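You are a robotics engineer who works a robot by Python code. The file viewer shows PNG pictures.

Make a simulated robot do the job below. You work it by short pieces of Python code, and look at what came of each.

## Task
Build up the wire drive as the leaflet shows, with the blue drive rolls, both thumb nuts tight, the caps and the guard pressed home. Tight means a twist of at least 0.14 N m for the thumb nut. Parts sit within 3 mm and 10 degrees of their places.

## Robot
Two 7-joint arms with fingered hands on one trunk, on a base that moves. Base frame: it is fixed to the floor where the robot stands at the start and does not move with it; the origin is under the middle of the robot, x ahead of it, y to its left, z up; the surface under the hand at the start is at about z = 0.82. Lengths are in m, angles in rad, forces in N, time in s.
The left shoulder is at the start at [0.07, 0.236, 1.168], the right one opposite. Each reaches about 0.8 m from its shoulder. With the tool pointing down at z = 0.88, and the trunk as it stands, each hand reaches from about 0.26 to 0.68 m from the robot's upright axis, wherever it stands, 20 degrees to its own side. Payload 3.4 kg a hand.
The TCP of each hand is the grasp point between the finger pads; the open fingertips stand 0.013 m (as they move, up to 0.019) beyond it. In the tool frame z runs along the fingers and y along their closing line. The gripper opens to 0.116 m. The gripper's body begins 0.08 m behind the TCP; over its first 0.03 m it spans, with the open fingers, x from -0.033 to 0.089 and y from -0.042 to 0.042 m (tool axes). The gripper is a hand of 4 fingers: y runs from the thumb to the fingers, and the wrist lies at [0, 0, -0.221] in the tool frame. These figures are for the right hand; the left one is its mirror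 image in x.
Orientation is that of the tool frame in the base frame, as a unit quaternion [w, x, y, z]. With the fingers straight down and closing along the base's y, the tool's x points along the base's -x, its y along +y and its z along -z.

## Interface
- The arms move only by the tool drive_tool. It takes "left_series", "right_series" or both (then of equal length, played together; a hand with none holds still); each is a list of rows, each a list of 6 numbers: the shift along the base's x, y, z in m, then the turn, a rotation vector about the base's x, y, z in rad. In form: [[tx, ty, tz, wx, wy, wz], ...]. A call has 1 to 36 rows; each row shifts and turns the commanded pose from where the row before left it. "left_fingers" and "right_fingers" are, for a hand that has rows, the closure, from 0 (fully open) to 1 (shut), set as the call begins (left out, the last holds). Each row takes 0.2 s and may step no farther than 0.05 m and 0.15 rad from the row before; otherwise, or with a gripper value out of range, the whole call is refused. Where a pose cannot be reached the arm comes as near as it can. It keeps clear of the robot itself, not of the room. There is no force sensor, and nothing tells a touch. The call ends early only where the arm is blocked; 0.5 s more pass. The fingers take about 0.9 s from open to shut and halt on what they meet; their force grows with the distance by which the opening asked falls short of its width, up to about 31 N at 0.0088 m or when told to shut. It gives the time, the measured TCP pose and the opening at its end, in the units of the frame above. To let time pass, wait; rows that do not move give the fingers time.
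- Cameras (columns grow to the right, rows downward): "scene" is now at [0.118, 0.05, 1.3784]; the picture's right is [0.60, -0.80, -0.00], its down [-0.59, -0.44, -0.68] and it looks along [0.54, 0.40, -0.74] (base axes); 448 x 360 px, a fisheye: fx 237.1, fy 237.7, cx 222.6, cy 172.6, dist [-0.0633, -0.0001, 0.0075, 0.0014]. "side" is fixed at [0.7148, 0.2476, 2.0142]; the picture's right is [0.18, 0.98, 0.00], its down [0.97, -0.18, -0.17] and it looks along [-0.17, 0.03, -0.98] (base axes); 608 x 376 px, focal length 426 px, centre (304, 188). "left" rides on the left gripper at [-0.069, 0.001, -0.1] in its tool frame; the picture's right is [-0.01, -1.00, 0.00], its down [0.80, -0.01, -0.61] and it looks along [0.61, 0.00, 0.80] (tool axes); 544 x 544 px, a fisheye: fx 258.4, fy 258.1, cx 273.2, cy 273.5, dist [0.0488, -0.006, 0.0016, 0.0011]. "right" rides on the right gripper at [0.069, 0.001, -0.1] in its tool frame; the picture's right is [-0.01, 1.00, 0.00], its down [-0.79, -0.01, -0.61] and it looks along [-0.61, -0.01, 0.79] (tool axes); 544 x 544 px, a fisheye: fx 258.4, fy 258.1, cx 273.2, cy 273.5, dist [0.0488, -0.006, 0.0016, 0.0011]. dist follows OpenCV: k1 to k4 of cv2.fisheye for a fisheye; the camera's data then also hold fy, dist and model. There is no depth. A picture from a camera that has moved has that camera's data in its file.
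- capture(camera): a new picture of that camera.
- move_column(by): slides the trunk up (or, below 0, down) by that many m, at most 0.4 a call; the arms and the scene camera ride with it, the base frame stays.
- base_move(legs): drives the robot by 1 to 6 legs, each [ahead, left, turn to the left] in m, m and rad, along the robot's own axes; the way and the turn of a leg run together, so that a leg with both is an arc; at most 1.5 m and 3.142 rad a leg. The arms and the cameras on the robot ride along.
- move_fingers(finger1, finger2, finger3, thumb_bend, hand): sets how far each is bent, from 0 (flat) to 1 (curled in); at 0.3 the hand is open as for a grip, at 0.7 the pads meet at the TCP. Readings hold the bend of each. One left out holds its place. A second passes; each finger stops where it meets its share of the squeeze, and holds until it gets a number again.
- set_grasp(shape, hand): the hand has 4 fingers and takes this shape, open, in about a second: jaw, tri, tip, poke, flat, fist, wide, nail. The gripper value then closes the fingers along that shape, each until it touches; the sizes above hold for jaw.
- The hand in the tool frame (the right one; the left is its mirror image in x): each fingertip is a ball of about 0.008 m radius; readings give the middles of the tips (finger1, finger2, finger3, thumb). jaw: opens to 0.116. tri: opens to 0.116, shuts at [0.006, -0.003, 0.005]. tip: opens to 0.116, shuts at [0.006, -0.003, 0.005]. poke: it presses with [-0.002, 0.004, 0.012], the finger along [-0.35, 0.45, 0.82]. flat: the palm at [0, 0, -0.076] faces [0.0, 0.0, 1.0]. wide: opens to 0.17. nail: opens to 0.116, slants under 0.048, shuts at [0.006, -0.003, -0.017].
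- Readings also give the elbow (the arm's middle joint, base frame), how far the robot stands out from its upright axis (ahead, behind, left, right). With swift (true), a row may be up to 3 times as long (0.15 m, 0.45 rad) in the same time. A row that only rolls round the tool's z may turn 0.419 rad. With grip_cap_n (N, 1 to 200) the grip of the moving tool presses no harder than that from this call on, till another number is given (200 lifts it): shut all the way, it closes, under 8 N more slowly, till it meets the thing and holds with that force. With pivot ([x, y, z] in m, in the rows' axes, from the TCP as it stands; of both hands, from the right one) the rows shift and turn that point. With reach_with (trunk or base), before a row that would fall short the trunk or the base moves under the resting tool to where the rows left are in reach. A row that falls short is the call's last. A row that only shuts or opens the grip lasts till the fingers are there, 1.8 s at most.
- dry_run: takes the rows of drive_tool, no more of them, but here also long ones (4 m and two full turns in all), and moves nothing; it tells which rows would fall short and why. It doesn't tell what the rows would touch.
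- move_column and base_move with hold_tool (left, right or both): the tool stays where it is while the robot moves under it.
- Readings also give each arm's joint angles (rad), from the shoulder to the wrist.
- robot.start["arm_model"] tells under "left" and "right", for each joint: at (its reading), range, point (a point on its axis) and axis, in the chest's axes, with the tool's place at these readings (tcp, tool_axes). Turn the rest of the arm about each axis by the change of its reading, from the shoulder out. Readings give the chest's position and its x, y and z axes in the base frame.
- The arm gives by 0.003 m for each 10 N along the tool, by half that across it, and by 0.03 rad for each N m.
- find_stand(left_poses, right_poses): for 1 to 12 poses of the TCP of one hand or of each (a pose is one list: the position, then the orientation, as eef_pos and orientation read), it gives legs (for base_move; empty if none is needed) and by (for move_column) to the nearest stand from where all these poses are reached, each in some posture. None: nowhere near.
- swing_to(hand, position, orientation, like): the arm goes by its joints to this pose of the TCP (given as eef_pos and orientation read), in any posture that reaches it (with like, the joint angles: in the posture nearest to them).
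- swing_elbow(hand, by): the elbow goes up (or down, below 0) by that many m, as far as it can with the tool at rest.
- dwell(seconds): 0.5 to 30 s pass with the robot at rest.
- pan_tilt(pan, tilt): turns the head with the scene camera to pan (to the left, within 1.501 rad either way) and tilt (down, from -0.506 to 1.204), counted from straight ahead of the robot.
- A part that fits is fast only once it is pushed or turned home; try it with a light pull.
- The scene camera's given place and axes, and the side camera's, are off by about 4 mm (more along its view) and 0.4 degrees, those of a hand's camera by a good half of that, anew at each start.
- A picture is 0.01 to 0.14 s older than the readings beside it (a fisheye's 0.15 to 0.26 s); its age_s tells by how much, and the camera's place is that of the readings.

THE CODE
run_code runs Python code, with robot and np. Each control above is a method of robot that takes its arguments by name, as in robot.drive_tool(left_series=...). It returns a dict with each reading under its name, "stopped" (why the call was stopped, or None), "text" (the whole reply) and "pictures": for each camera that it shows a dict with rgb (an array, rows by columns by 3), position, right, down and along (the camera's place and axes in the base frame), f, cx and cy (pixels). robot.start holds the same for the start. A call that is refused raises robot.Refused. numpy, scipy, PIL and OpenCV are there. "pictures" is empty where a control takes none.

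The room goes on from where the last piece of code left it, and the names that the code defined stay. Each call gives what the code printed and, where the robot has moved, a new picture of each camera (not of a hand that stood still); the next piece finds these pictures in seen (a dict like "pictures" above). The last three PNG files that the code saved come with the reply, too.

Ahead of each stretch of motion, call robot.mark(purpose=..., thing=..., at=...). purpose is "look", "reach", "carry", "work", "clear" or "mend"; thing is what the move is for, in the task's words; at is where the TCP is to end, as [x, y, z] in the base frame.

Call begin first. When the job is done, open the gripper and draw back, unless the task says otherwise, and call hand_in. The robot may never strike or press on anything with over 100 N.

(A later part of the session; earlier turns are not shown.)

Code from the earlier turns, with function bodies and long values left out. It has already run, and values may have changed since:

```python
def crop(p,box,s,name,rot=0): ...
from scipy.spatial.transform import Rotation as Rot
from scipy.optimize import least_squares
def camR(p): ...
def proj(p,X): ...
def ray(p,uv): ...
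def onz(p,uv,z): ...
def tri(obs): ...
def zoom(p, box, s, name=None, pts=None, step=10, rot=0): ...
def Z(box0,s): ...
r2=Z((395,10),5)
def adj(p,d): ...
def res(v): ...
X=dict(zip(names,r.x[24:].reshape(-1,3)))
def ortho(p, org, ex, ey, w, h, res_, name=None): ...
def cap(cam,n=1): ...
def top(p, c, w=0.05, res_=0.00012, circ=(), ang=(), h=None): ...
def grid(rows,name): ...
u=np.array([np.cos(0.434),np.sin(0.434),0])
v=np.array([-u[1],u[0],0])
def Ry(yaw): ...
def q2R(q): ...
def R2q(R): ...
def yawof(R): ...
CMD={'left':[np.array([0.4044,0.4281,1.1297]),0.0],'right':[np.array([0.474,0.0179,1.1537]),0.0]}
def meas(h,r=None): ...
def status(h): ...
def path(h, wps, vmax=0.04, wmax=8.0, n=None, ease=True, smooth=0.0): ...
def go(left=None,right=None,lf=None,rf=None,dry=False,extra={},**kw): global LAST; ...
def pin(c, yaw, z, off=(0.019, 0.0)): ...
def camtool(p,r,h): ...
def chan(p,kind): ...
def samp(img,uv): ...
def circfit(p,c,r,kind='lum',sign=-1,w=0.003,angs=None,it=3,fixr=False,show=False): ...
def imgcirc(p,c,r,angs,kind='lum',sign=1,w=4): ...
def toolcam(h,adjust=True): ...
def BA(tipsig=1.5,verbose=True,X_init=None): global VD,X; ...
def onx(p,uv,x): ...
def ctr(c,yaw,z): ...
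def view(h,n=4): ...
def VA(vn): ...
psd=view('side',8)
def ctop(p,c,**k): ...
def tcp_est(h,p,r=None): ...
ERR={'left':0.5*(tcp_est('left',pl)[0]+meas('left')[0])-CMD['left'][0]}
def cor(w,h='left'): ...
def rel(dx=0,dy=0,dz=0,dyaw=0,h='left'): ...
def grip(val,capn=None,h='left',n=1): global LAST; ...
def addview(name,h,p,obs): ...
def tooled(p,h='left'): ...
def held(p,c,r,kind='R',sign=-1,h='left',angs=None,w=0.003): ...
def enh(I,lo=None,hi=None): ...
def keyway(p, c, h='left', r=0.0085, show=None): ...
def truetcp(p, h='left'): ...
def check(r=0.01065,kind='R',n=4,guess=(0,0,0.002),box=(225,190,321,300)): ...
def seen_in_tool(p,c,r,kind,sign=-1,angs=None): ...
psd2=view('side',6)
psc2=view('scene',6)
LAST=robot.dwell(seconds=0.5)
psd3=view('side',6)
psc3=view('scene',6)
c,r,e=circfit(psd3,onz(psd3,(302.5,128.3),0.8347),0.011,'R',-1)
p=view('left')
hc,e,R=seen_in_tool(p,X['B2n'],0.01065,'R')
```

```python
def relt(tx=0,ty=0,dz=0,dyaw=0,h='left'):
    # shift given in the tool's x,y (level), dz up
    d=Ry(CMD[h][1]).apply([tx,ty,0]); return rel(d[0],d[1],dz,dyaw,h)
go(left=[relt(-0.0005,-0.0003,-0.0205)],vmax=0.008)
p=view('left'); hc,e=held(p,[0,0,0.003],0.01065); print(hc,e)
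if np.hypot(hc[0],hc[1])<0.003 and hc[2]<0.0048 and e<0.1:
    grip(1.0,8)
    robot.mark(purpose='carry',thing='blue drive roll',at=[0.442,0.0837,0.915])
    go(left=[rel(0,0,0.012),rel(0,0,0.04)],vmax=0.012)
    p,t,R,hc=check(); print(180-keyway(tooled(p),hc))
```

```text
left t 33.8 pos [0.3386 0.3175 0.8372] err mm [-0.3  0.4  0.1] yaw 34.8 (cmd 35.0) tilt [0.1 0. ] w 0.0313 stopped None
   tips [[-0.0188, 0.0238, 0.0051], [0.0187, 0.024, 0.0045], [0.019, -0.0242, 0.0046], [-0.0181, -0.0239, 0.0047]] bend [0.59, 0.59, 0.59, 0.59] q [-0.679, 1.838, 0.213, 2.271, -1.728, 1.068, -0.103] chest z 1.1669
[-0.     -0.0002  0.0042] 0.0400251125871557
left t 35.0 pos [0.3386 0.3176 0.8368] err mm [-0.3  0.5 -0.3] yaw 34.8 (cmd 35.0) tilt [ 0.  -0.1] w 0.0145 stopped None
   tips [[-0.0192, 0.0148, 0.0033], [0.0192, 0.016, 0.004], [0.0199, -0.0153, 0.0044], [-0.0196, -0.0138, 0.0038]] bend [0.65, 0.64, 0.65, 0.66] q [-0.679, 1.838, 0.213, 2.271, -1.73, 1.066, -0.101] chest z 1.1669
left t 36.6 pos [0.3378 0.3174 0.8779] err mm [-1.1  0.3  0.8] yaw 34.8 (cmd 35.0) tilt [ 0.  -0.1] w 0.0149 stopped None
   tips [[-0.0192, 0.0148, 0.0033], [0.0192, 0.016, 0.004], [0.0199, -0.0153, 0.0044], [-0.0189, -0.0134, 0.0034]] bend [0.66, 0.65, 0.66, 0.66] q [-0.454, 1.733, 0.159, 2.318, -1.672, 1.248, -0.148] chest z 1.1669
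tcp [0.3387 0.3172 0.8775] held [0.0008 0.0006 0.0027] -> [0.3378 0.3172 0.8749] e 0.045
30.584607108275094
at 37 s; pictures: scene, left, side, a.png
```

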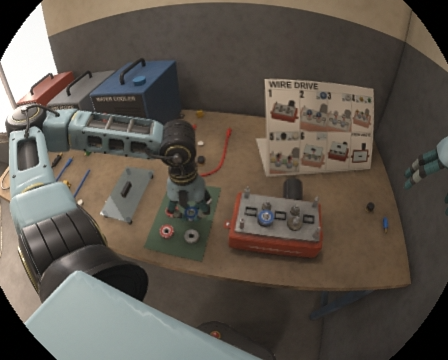

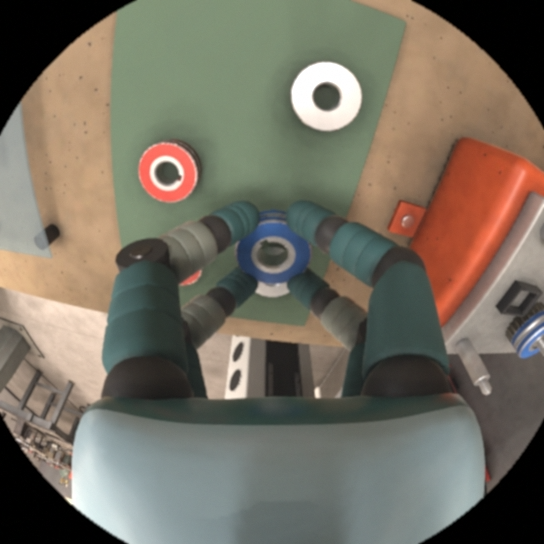

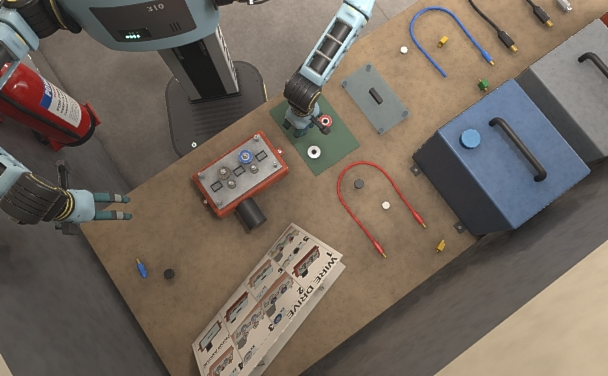

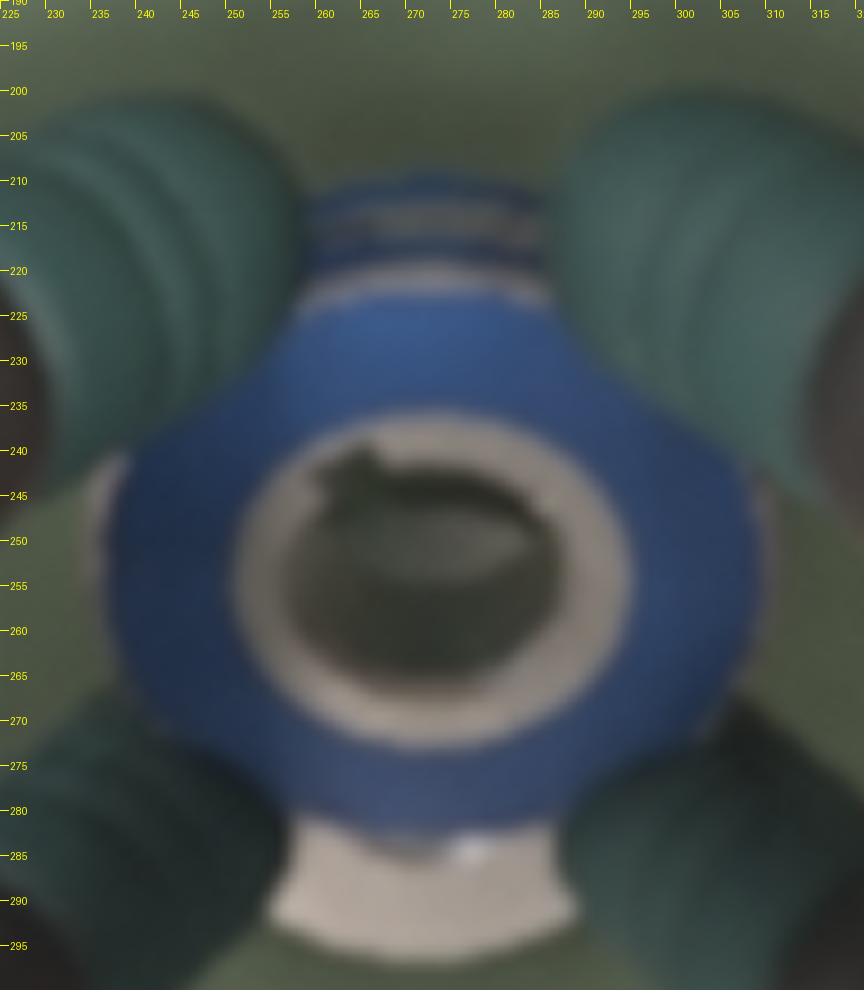

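```python
def over(c,yaw,z,hc,h='left'):
    d=Ry(yaw).apply([hc[0],hc[1],0]); return (c[0]-d[0],c[1]-d[1],z,yaw)
ERR['left']=np.array([-0.001,0.0,0.001])
T=X['S2']
go(left=[(0.345,0.305,0.95,45),(0.385,0.21,0.985,78),cor(over(T,116.5,0.98,hc)),cor(over(T,116.5,0.946,hc))],vmax=0.03,wmax=7.5,smooth=1.2)
p,t,R,hc=check(box=(215,170,331,300)); print(180-keyway(tooled(p),hc), T)
pB=p
zoom(p,(100,30,460,330),4,'b.png',pts=proj(p,np.array([X[n] for n in ('S1','S2','P1','P2','G1','G2','G3','postFL','postFR','postBL','postBR')])))
```

```text
left t 40.1 pos [0.4351 0.0969 0.9736] err mm [-8.1 12.3 28.6] yaw 112.4 (cmd 116.5) tilt [-0.1 -0.2] w 0.0146 stopped None
   tips [[-0.0188, 0.0137, 0.0036], [0.0193, 0.0146, 0.004], [0.0191, -0.014, 0.0044], [-0.0185, -0.0125, 0.0041]] bend [0.66, 0.65, 0.66, 0.66] q [-1.138, 2.564, 1.18, 1.873, -1.262, 1.333, 1.581] chest z 1.167
tcp [0.4358 0.0978 0.9745] held [0.0004 0.0006 0.0023] -> [0.4354 0.0972 0.9721] e 0.040
29.517921910341215 [0.442  0.0837 0.9265]
at 40 s; pictures: scene, left, side, a.png, b.png
```

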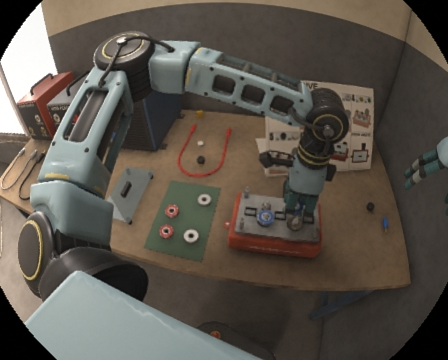

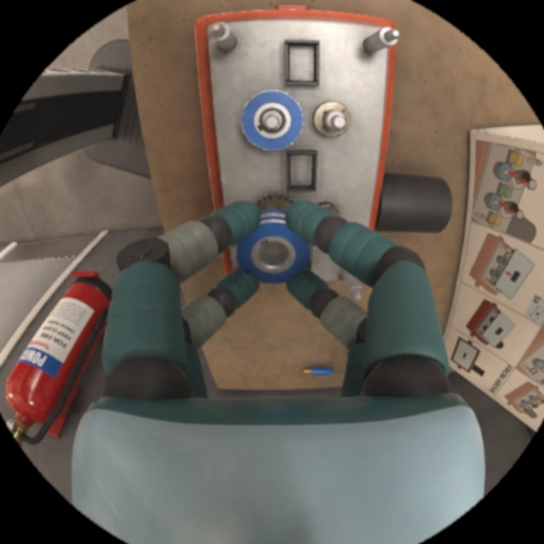

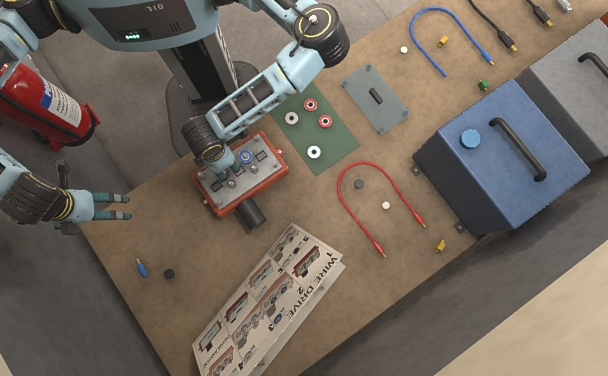

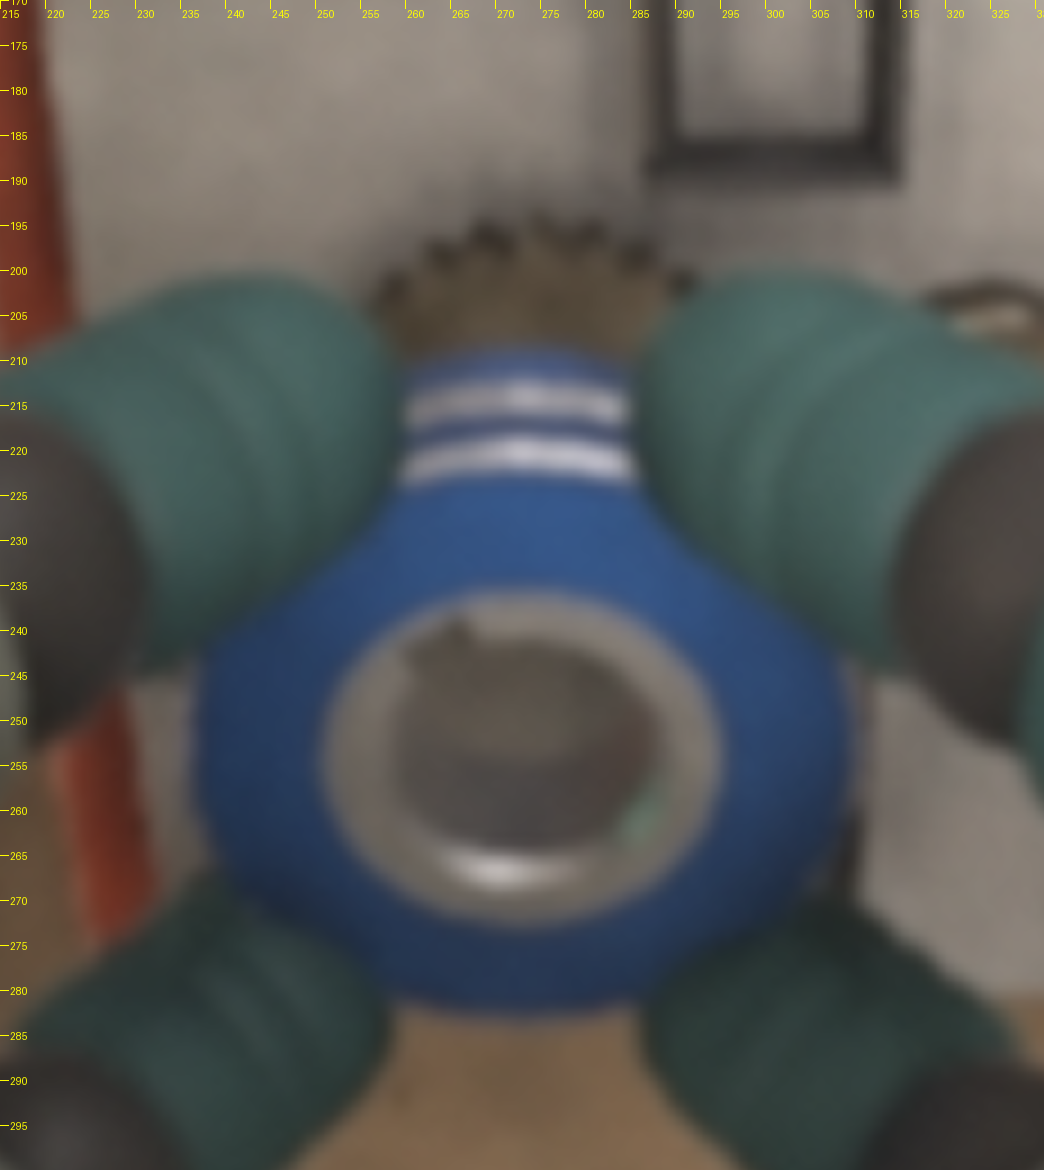

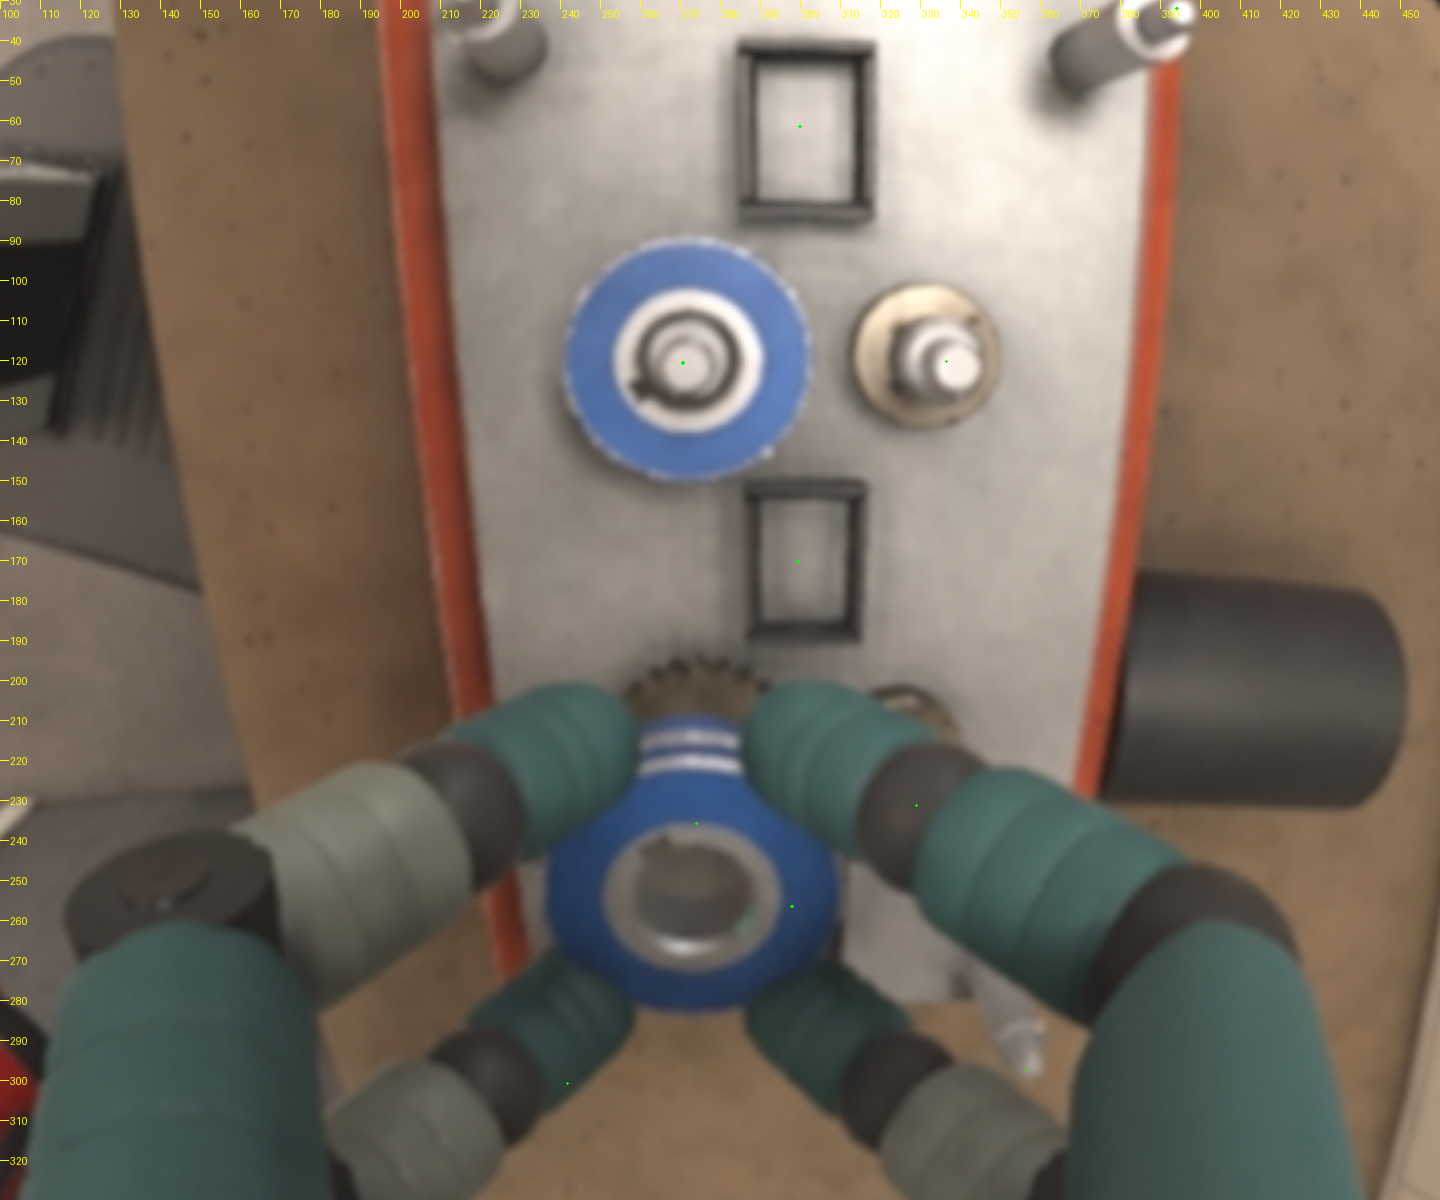

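```python
print(LAST['text'])
AM=robot.start['arm_model']
def rodr(k,a):
    K=np.array([[0,-k[2],k[1]],[k[2],0,-k[0]],[-k[1],k[0],0]]); return np.eye(3)+np.sin(a)*K+(1-np.cos(a))*K@K
def fk(h,q,full=False):
    m=AM[h]; R=np.eye(3); t=np.zeros(3); pts=[]; ax=[]
    for i in range(7):
        a=np.array(m['axis'][i]); a=a/np.linalg.norm(a); p=np.array(m['point'][i]); pts.append(R@p+t); ax.append(R@a)
        Ri=rodr(a,q[i]-m['at'][i]); t=R@(p-Ri@p)+t; R=R@Ri
    P_=R@np.array(m['tcp'])+t; RT=R@np.array(m['tool_axes']).T
    return (P_,RT,np.array(pts),np.array(ax)) if full else (P_,RT)
q=LAST['left_joint angles']; Pp,RT=fk('left',q); print(Pp+LAST['chest position'],RT)
def ik(h,p,R,q0,chest,head=0.0,wm=0.02):
    # pose in the base frame; joints kept far from their ends
    Rh=Rot.from_euler('z',head).as_matrix(); pc=Rh.T@(np.asarray(p)-chest); Rc=Rh.T@R.as_matrix()
    rg=np.array(AM[h]['range']); mid=rg.mean(1); half=(rg[:,1]-rg[:,0])/2
    def f(q):
        P_,RT=fk(h,q); return np.r_[(P_-pc)*100,Rot.from_matrix(RT@Rc.T).as_rotvec()*20,wm*((q-mid)/half)**4*10]
    r=least_squares(f,np.clip(q0,rg[:,0]+1e-3,rg[:,1]-1e-3),bounds=(rg[:,0],rg[:,1]),max_nfev=60)
    P_,RT,pts,_=fk(h,r.x,True)
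    return r.x,np.linalg.norm(P_-pc),np.minimum(r.x-rg[:,0],rg[:,1]-r.x),Rh@pts[3]+chest
ch=np.array(LAST['chest position'])
for dz in (0,0.05,0.1,0.15,0.2):
    for nm,pp,yw in (('S2',[0.442,0.0837,0.915],116),('S2hi',[0.442,0.0837,0.98],116),('P2',[0.4756,0.0995,0.915],115),('W1',[0.301,0.29,0.837],60)):
        qq,e,m,el=ik('left',pp,Ry(yw),q,ch+[0,0,dz]); print(dz,nm,np.round(qq,2),'%.4f'%e,'margin %.2f j%d'%(m.min(),m.argmin()+1),el)
```

```text
time: 40.1
left_eef_pos: [0.4351, 0.0969, 0.9736]
left_orientation: [0.002, 0.831, -0.556, 0.0]
left_width: 0.0146
left_shape: tip
left_bend: [0.66, 0.65, 0.66, 0.66]
left_fingertips: [[-0.0188, 0.0137, 0.0036], [0.0193, 0.0146, 0.004], [0.0191, -0.014, 0.0044], [-0.0185, -0.0125, 0.0041]]
left_joint angles: [-1.138, 2.564, 1.18, 1.873, -1.262, 1.333, 1.581]
left_elbow: [0.2946, 0.3654, 1.259]
left hand out of reach, approached as far as the arm can: row 14 (row 14: joint 1, 2 at its end (1 is at the shoulder); short by 0.011 m and 0.035 rad)
right_eef_pos: [0.5297, -0.1727, 1.1012]
right_orientation: [-0.001, 0.0, 1.0, 0.0]
right_width: 0.1158
right_shape: jaw
right_bend: [0.3, 0.3, 0.3, 0.3]
right_fingertips: [[0.0187, 0.0661, 0.0054], [-0.0191, 0.066, 0.0056], [-0.0197, -0.0661, 0.0044], [0.0184, -0.066, 0.0049]]
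right_joint angles: [1.861, 0.583, -1.506, 1.354, 1.763, -1.838, -0.766]
right_elbow: [0.3066, -0.3658, 1.2376]
left joints allow a turn about the tool's z of: [4.538, -1.396]
trunk travel left (down, up): [-0.675, 0.265]
robot x, y, heading: [0.0001, -0.0012, 0.003]
stands out: [0.58, 0.263, 0.431, 0.43]
chest position: [0.0036, 0.0, 1.167]
chest axes: [[1.0, 0.0, -0.0031], [0.0, 1.0, 0.0002], [0.0031, -0.0002, 1.0]]
head pan, tilt: [0.637, 0.824]
[0.4336 0.0956 0.9771] [[ 0.3833 -0.9236  0.0036]
 [-0.9236 -0.3833 -0.0013]
 [ 0.0026 -0.0028 -1.    ]]
0 S2 [-1.15  2.57  1.02  1.92 -1.33  1.1   1.65] 0.0149 margin 0.00 j1 [0.2982 0.3625 1.2534]
0 S2hi [-1.15  2.57  1.2   1.86 -1.27  1.33  1.64] 0.0058 margin 0.00 j1 [0.2974 0.3605 1.2583]
0 P2 [-1.15  2.57  0.99  1.81 -1.3   1.09  1.52] 0.0165 margin 0.00 j1 [0.2983 0.3629 1.2527]
0 W1 [-0.6   1.95  0.06  2.41 -1.79  0.96  0.52] 0.0000 margin 0.10 j4 [0.1528 0.4871 1.2377]
0.05 S2 [-1.15  2.57  0.88  1.96 -1.4   0.91  1.67] 0.0275 margin 0.00 j1 [0.2984 0.3645 1.2998]
0.05 S2hi [-1.15  2.57  1.06  1.9  -1.32  1.15  1.65] 0.0121 margin 0.00 j1 [0.2981 0.362  1.3045]
0.05 P2 [-1.15  2.57  0.85  1.86 -1.35  0.9   1.53] 0.0292 margin 0.00 j1 [0.2984 0.3649 1.2993]
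0.05 W1 [-0.89  2.12  0.14  2.32 -1.91  0.74  0.67] 0.0000 margin 0.20 j4 [0.2028 0.4648 1.2881]
0.1 S2 [-1.15  2.57  0.74  1.99 -1.47  0.73  1.69] 0.0466 margin 0.00 j1 [0.2982 0.3668 1.3467]
0.1 S2hi [-1.15  2.57  0.92  1.95 -1.38  0.97  1.66] 0.0231 margin 0.00 j2 [0.2984 0.3639 1.3509]
0.1 P2 [-1.15  2.57  0.72  1.9  -1.41  0.72  1.56] 0.0483 margin 0.00 j1 [0.2982 0.3671 1.3463]
0.1 W1 [-1.14  2.27  0.2   2.19 -2.06  0.59  0.85] 0.0000 margin 0.01 j1 [0.246  0.4399 1.3182]
0.15 S2 [-1.15  2.57  0.62  2.01 -1.56  0.57  1.73] 0.0729 margin 0.00 j1 [0.2978 0.3691 1.3941]
0.15 S2hi [-1.15  2.57  0.78  1.98 -1.45  0.78  1.68] 0.0401 margin 0.00 j1 [0.2983 0.3661 1.3976]
0.15 P2 [-1.15  2.57  0.6   1.93 -1.48  0.56  1.6 ] 0.0746 margin 0.00 j1 [0.2977 0.3693 1.3938]
0.15 W1 [-1.15  2.57  0.01  2.13 -2.31  0.27  1.28] 0.0332 margin 0.00 j1 [0.2918 0.3828 1.3856]
0.2 S2 [-1.15  2.57  0.52  2.03 -1.64  0.45  1.78] 0.1058 margin 0.00 j1 [0.2972 0.3711 1.4421]
0.2 S2hi [-1.15  2.57  0.65  2.01 -1.53  0.62  1.72] 0.0643 margin 0.00 j1 [0.2979 0.3684 1.4448]
0.2 P2 [-1.15  2.57  0.51  1.95 -1.56  0.44  1.64] 0.1074 margin 0.00 j1 [0.2971 0.3713 1.4419]
0.2 W1 [-1.15  2.37  0.    2.11 -2.3   0.27  1.09] 0.0787 margin 0.00 j1 [0.2614 0.4247 1.422 ]
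at 40 s; pictures: none, as the robot has not moved
```

```python
qB=np.array(LAST['left_joint angles']); qA=np.array([1.7,0.6,-1.6,1.85,-1.3,1.5,1.5])
tests=(('S2',[0.442,0.0837,0.915],116),('S2hi',[0.442,0.0837,0.98],116),('P2',[0.4756,0.0995,0.915],115),('G3',[0.474,0.059,0.915],115),('W1',[0.301,0.29,0.837],60),('W1hi',[0.301,0.29,0.95],60),('W2',[0.412,0.336,0.837],60))
for nm0,q0 in (('B',qB),('A',qA)):
  for dz in (-0.15,-0.1,-0.05,0,0.05):
    s=''
    for nm,pp,yw in tests:
        qq,e,m,el=ik('left',pp,Ry(yw),q0,ch+[0,0,dz]); s+=' %s %.3f/%.2f j%d q2=%.1f|'%(nm,e,m.min(),m.argmin()+1,qq[1])
    print(nm0,dz,s)
```

```text
B -0.15  S2 0.004/0.00 j2 q2=2.6| S2hi 0.008/0.00 j2 q2=2.6| P2 0.005/0.00 j1 q2=2.6| G3 0.020/0.00 j2 q2=2.6| W1 0.000/0.02 j4 q2=1.5| W1hi 0.000/0.19 j4 q2=2.1| W2 0.000/0.50 j4 q2=2.1|
B -0.1  S2 0.004/0.00 j1 q2=2.6| S2hi 0.004/0.00 j1 q2=2.6| P2 0.005/0.00 j1 q2=2.6| G3 0.021/0.00 j1 q2=2.6| W1 0.000/0.01 j4 q2=1.5| W1hi 0.000/0.09 j4 q2=2.1| W2 0.000/0.49 j4 q2=2.1|
B -0.05  S2 0.007/0.00 j1 q2=2.6| S2hi 0.003/0.00 j2 q2=2.6| P2 0.009/0.00 j1 q2=2.6| G3 0.025/0.00 j2 q2=2.6| W1 0.000/0.04 j4 q2=1.5| W1hi 0.000/0.03 j4 q2=1.5| W2 0.000/0.46 j2 q2=2.1|
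B 0  S2 0.015/0.00 j1 q2=2.6| S2hi 0.006/0.00 j1 q2=2.6| P2 0.017/0.00 j1 q2=2.6| G3 0.033/0.00 j1 q2=2.6| W1 0.000/0.10 j4 q2=2.0| W1hi 0.000/0.01 j4 q2=1.5| W2 0.000/0.30 j1 q2=2.2|
B 0.05  S2 0.028/0.00 j1 q2=2.6| S2hi 0.012/0.00 j1 q2=2.6| P2 0.029/0.00 j1 q2=2.6| G3 0.047/0.00 j1 q2=2.6| W1 0.000/0.20 j4 q2=2.1| W1hi 0.000/0.03 j4 q2=1.5| W2 0.000/0.13 j1 q2=2.3|
A -0.15  S2 0.000/0.48 j6 q2=0.5| S2hi 0.000/0.40 j6 q2=0.5| P2 0.000/0.46 j6 q2=0.5| G3 0.000/0.48 j6 q2=0.4| W1 0.000/0.02 j4 q2=2.0| W1hi 0.000/0.07 j6 q2=1.5| W2 0.000/0.36 j6 q2=1.4|
A -0.1  S2 0.000/0.54 j6 q2=0.6| S2hi 0.000/0.47 j6 q2=0.5| P2 0.000/0.52 j6 q2=0.5| G3 0.000/0.53 j6 q2=0.4| W1 0.000/0.01 j4 q2=1.8| W1hi 0.000/0.09 j4 q2=1.5| W2 0.000/0.46 j6 q2=1.4|
A -0.05  S2 0.000/0.58 j6 q2=0.6| S2hi 0.000/0.52 j6 q2=0.5| P2 0.000/0.56 j6 q2=0.6| G3 0.000/0.57 j6 q2=0.4| W1 0.000/0.04 j4 q2=1.7| W1hi 0.000/0.03 j4 q2=2.0| W2 0.000/0.51 j4 q2=1.4|
A 0  S2 0.000/0.61 j6 q2=0.6| S2hi 0.000/0.57 j6 q2=0.6| P2 0.000/0.60 j6 q2=0.6| G3 0.000/0.61 j6 q2=0.4| W1 0.000/0.10 j4 q2=1.5| W1hi 0.000/0.01 j4 q2=1.9| W2 0.000/0.57 j4 q2=1.3|
A 0.05  S2 0.000/0.64 j6 q2=0.6| S2hi 0.000/0.60 j6 q2=0.6| P2 0.000/0.64 j6 q2=0.5| G3 0.000/0.64 j6 q2=0.4| W1 0.000/0.20 j4 q2=1.4| W1hi 0.000/0.03 j4 q2=1.7| W2 0.000/0.65 j4 q2=1.3|
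at 40 s; pictures: none, as the robot has not moved
```

```python
sd=VA('sd'); sc0=VA('sc0'); L0=VA('l0'); r0=VA('r0')
print('green',tri([(sd,(370+686/6,500/6)),(L0,(152/2.6,578/2.6))]))
print('yB',tri([(sd,(170+1355/5,70+880/5)),(r0,r2(525,1335))]))
print('yA',onz(sd,(370+445/6,238/6),0.84),'cap2',onz(sd,(370+205/6,299/6),0.8275),'nut2',tri([(sd,(169.2,273.6)),(r0,(205,256))]))
def uvof(p): return np.array([np.asarray(p)[:2]@u[:2],np.asarray(p)[:2]@v[:2]])
for nm,px,z in (('edge',(267,101),0.82),('edge',(160,166),0.82),('corner',(80,228),0.82),('trunk front',(150,52),1.1),('col',(190,101),0.25),('col',(240,94),0.25),('base front',(200,156),0.25),('ext',(60,110),0.5),('cooler',(413,157),0.82),('cooler',(438,130),1.0),('cooler',(512,82),1.0),('cooler',(522,226),1.0),('cooler',(472,234),0.82)):
    q=onz(sd,px,z); print(nm,q,uvof(q))
print('cooler top',tri([(sd,(170+1342/5,70+298/5)),(L0,(95/2.6,365/2.6))]))
s=view('side',4); zoom(s,(0,0,608,376),2.6,'a.png',step=50)
zoom(pB,(0,0,544,544),2.6,'b.png',step=50)
```

```text
green (array([0.2971, 0.8689, 0.8321]), array([-0.2257, -0.682 , -0.1627, -0.4875]))
yB (array([0.7384, 0.6297, 0.8346]), array([-0.036 ,  0.0809,  0.0774, -0.047 ]))
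yA [0.1462 0.7823 0.84  ] cap2 [0.1505 0.6621 0.8275] nut2 (array([ 0.6761, -0.1122,  0.8381]), array([-0.2174,  0.0221,  0.1665, -0.0259]))
edge [0.2322 0.2303 0.82  ] [0.3075 0.1113]
edge [ 0.3701 -0.1043  0.82  ] [ 0.2919 -0.2503]
corner [ 0.506  -0.3462  0.82  ] [ 0.3135 -0.5268]
trunk front [ 0.1794 -0.0103  1.1   ] [ 0.1584 -0.0848]
col [-0.0599 -0.109   0.25  ] [-0.1002 -0.0737]
col [-0.0522  0.1104  0.25  ] [-0.0009  0.1221]
base front [ 0.1926 -0.1008  0.25  ] [ 0.1323 -0.1725]
ext [-0.0028 -0.5388  0.5   ] [-0.2291 -0.4877]
cooler [0.4763 0.6156 0.82  ] [0.691  0.3582]
cooler [0.4566 0.6368 1.    ] [0.682  0.3857]
cooler [0.3677 0.8507 1.    ] [0.6914 0.6172]
cooler [0.7243 0.7772 1.    ] [0.9839 0.4006]
cooler [0.722  0.7276 0.82  ] [0.961  0.3566]
cooler top (array([0.4704, 0.6162, 1.0567]), array([-0.0022,  0.0145, -0.0009,  0.005 ]))
at 40 s; pictures: a.png, b.png
```

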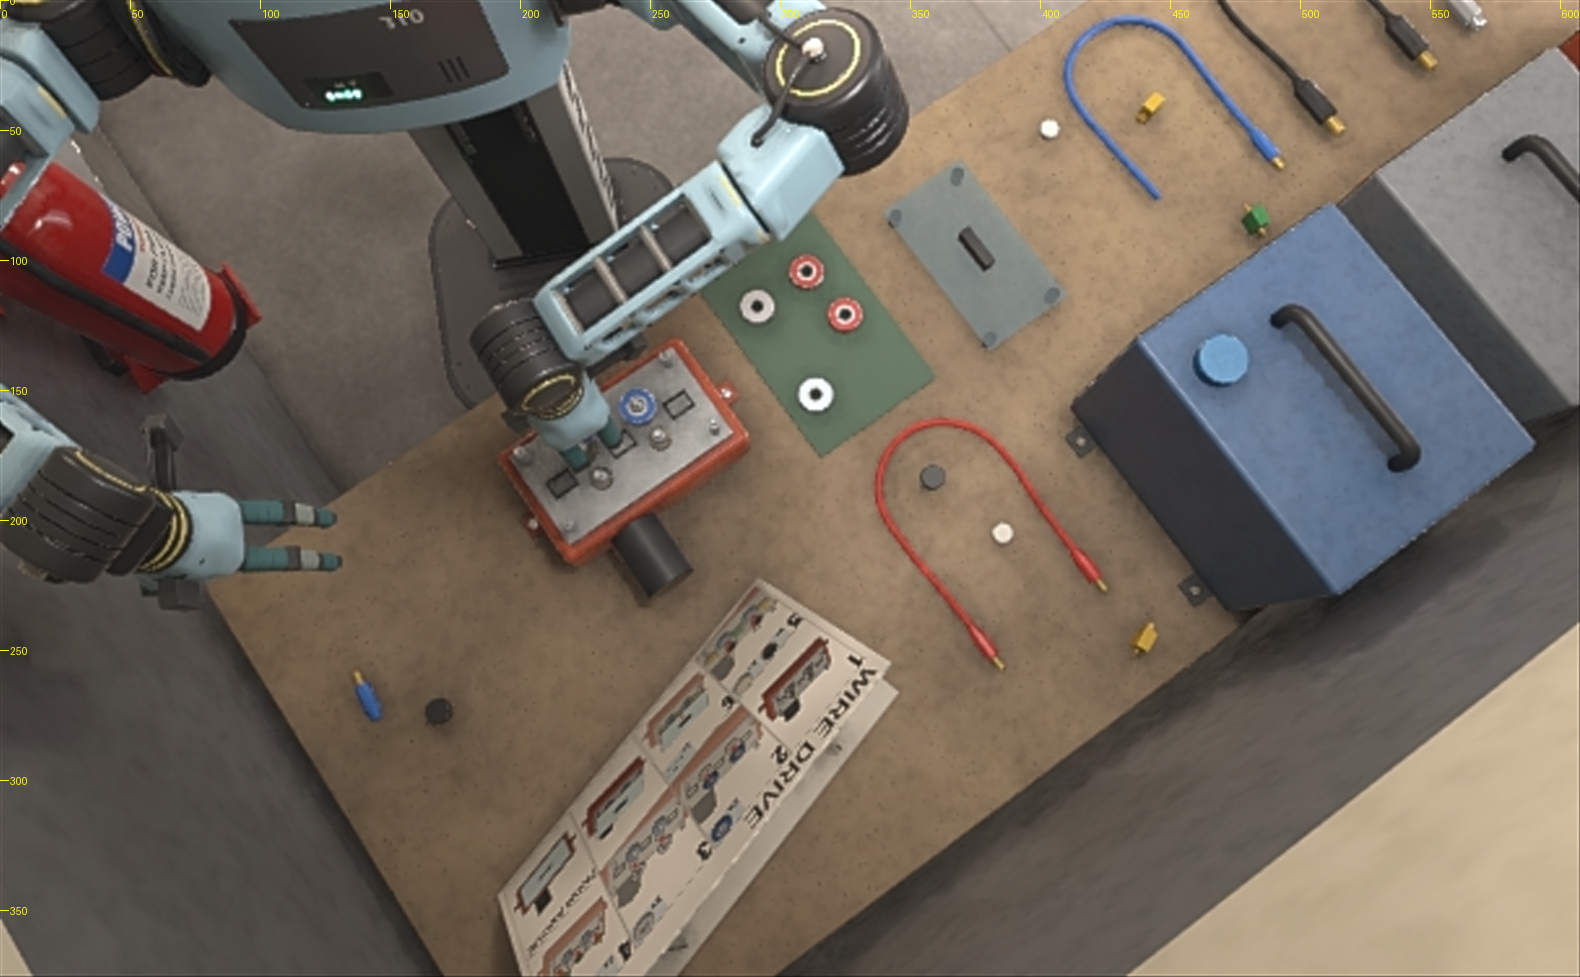

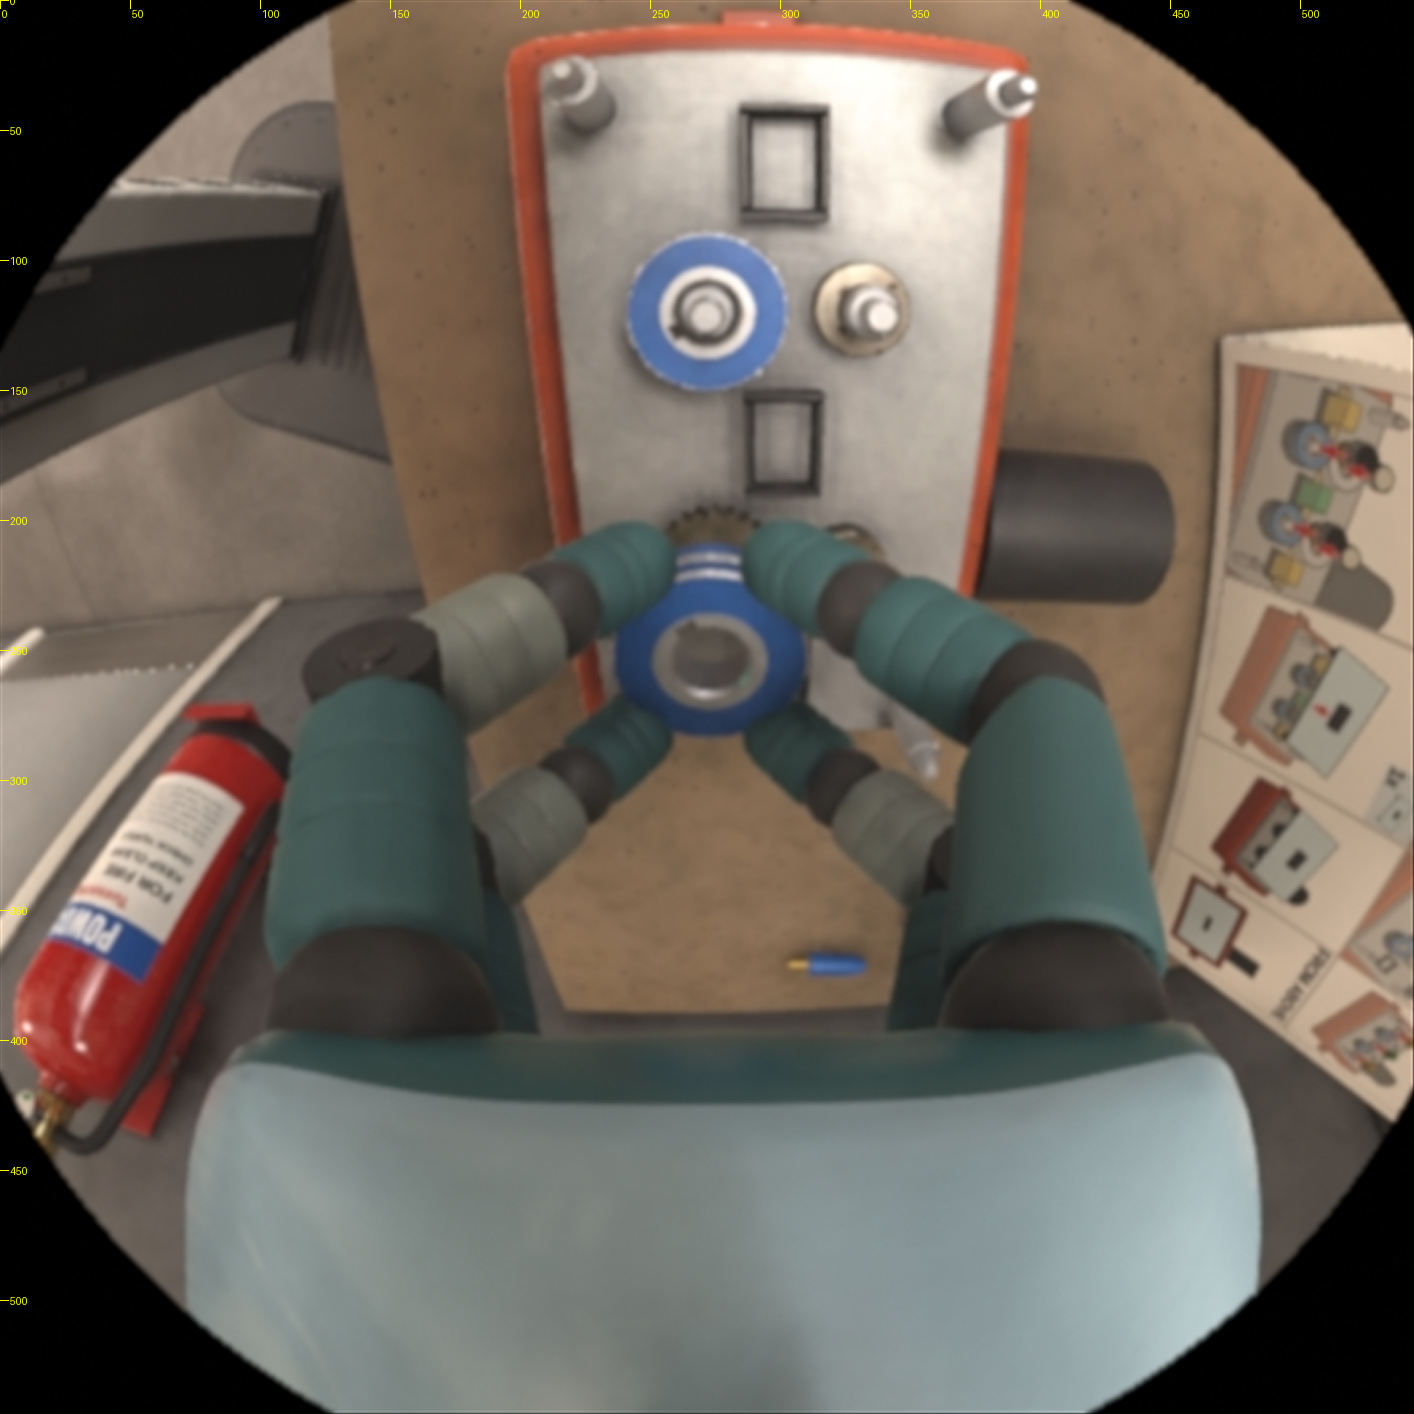

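```python
for hd in (-0.06,-0.1,-0.14,-0.18):
  for dz in (0,-0.06):
    s=''
    for nm,pp,yw in tests:
        qq,e,m,el=ik('left',pp,Ry(yw),qB,ch+[0,0,dz],hd); s+=' %s %.3f/%.2f j%d|'%(nm,e,m.min(),m.argmin()+1)
    print(hd,dz,s)
for hd in (0,-0.14):
    Rh=Rot.from_euler('z',hd); print(uvof(Rh.apply(LAST['right_elbow'])),uvof(Rh.apply([0.53,-0.172-0.074,1])))
    qq,e,m,el=ik('right',[0.53,-0.172,1.10],Ry(0),LAST['right_joint angles'],ch,hd); print(qq,e,m.min(),uvof(el))
print('wall base',uvof(onz(sd,(340/2.6,490/2.6),0.0)),uvof(onz(sd,(240/2.6,370/2.6),0.0)))
print('ext',tri([(sd,(255/2.6,318/2.6)),(pB,(190/2.6,708/2.6))]),tri([(sd,(150/2.6,250/2.6)),(pB,(130/2.6,860/2.6))]))
print('wall corner',tri([(sd,(195/2.6,985/2.6))]) if False else uvof(onz(r0,(246,372),0.82)))
```

```text
-0.06 0  S2 0.003/0.00 j1| S2hi 0.000/0.00 j2| P2 0.004/0.00 j2| G3 0.020/0.00 j1| W1 0.000/0.06 j4| W1hi 0.004/0.00 j4| W2 0.000/0.42 j1|
-0.06 -0.06  S2 0.000/0.00 j2| S2hi 0.000/0.01 j2| P2 0.000/0.00 j2| G3 0.011/0.00 j1| W1 0.002/0.00 j4| W1hi 0.001/0.00 j4| W2 0.000/0.46 j4|
-0.1 0  S2 0.000/0.01 j2| S2hi 0.000/0.05 j2| P2 0.000/0.01 j2| G3 0.012/0.00 j1| W1 0.000/0.03 j4| W1hi 0.008/0.00 j4| W2 0.000/0.48 j4|
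-0.1 -0.06  S2 0.000/0.05 j2| S2hi 0.000/0.06 j2| P2 0.000/0.04 j2| G3 0.003/0.00 j1| W1 0.006/0.00 j4| W1hi 0.004/0.00 j4| W2 0.000/0.42 j4|
-0.14 0  S2 0.000/0.06 j2| S2hi 0.000/0.10 j2| P2 0.000/0.06 j2| G3 0.003/0.00 j1| W1 0.000/0.01 j4| W1hi 0.011/0.00 j4| W2 0.000/0.45 j4|
-0.14 -0.06  S2 0.000/0.09 j2| S2hi 0.000/0.11 j2| P2 0.000/0.09 j2| G3 0.000/0.00 j2| W1 0.009/0.00 j4| W1hi 0.007/0.00 j4| W2 0.000/0.39 j4|
-0.18 0  S2 0.000/0.10 j2| S2hi 0.000/0.14 j2| P2 0.000/0.11 j2| G3 0.000/0.01 j2| W1 0.002/0.00 j4| W1hi 0.014/0.00 j4| W2 0.000/0.43 j4|
-0.18 -0.06  S2 0.000/0.14 j2| S2hi 0.000/0.16 j2| P2 0.000/0.14 j2| G3 0.000/0.05 j2| W1 0.012/0.00 j4| W1hi 0.011/0.00 j4| W2 0.000/0.36 j4|
[ 0.1244 -0.4608] [ 0.3774 -0.4461]
[ 2.0756  0.5473 -1.8527  1.3343  1.9869 -1.6688 -0.825 ] 4.803183902210584e-06 0.33835612329349307 [ 0.1141 -0.4463]
[ 0.0588 -0.4737] [ 0.3115 -0.4944]
[ 2.0188  0.2902 -1.8153  1.101   2.0011 -1.6743 -0.9311] 5.420629937537961e-06 0.33284230528968095 [ 0.1089 -0.4149]
wall base [-0.0133 -0.5443] [-0.3183 -0.5782]
ext (array([ 0.1033, -0.3269,  0.6572]), array([  1.7872, -10.226 ,   7.4505,   2.8341])) (array([ 0.0932, -0.3853,  0.7996]), array([ 0.1006, -0.4487,  0.347 ,  0.1111]))
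wall corner [ 0.9945 -0.5359]
at 40 s; pictures: none, as the robot has not moved
```

```python
for nm,pp,yw in tests:
    qq,e,m,el=ik('left',pp,Ry(yw),qB,ch+[-0.022,0,0],-0.12); print(' %s %.3f/%.2f j%d|'%(nm,e,m.min(),m.argmin()+1),end='')
b1=Z((100,30),4)
addview('lB','left',pB,dict(S1=b1(683,366),P1=b1(956,368),G1=b1(806,132),G2=b1(805,561),postBL=(1028/2.6,86/2.6),postFL=(562/2.6,68/2.6),postBR=b1(1029,1070)))
robot.mark(purpose='mend',thing='blue drive roll',at=[0.435,0.097,0.974])
LAST=robot.base_move(legs=[[-0.022,0,-0.12]],hold_tool='both'); print(LAST['text'])
def resync(h):
    p,R=meas(h); y=yawof(R); y+=360*np.round((CMD[h][1]-y)/360); CMD[h]=[p,y]; ERR[h]=np.zeros(3)
resync('left'); resync('right')
pC=view('left',4); print(truetcp(pC)[0])
zoom(pC,(180,10,420,310),4,'b.png',pts=proj(pC,np.array([X[n] for n in ('S1','S2','P1','P2','G1','G2','G3','postFL','postFR','postBL','postBR')])))
```

```text
S2 0.000/0.01 j2| S2hi 0.000/0.05 j2| P2 0.000/0.01 j2| G3 0.012/0.00 j1| W1 0.000/0.09 j4| W1hi 0.000/0.00 j4| W2 0.000/0.47 j1|time: 42.1
left_eef_pos: [0.4357, 0.0965, 0.9749]
left_orientation: [0.001, 0.831, -0.556, 0.002]
left_width: 0.0146
left_shape: tip
left_bend: [0.66, 0.65, 0.66, 0.66]
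left_fingertips: [[-0.0188, 0.0137, 0.0036], [0.0193, 0.0146, 0.004], [0.0191, -0.014, 0.0044], [-0.0185, -0.0125, 0.0041]]
left_joint angles: [-1.103, 2.41, 1.129, 1.915, -1.283, 1.349, 1.588]
left_elbow: [0.2958, 0.3654, 1.2553]
right_eef_pos: [0.5283, -0.1726, 1.101]
right_orientation: [-0.001, -0.001, 1.0, 0.0]
right_width: 0.1158
right_shape: jaw
right_bend: [0.3, 0.3, 0.3, 0.3]
right_fingertips: [[0.0187, 0.0661, 0.0054], [-0.0191, 0.066, 0.0056], [-0.0197, -0.0661, 0.0044], [0.0184, -0.066, 0.0049]]
right_joint angles: [1.843, 0.278, -1.499, 0.995, 1.714, -1.833, -0.948]
right_elbow: [0.2679, -0.3177, 1.241]
trunk travel left (down, up): [-0.674, 0.266]
robot x, y, heading: [-0.0202, 0.0014, -0.12]
stands out: [0.618, 0.263, 0.471, 0.351]
chest position: [-0.0181, 0.0013, 1.1665]
chest axes: [[0.9929, -0.119, -0.003], [0.119, 0.9929, -0.0004], [0.0031, 0.0, 1.0]]
head pan, tilt: [0.637, 0.824]
[0.4349 0.0975 0.9748]
at 42 s; pictures: scene, side, b.png
```

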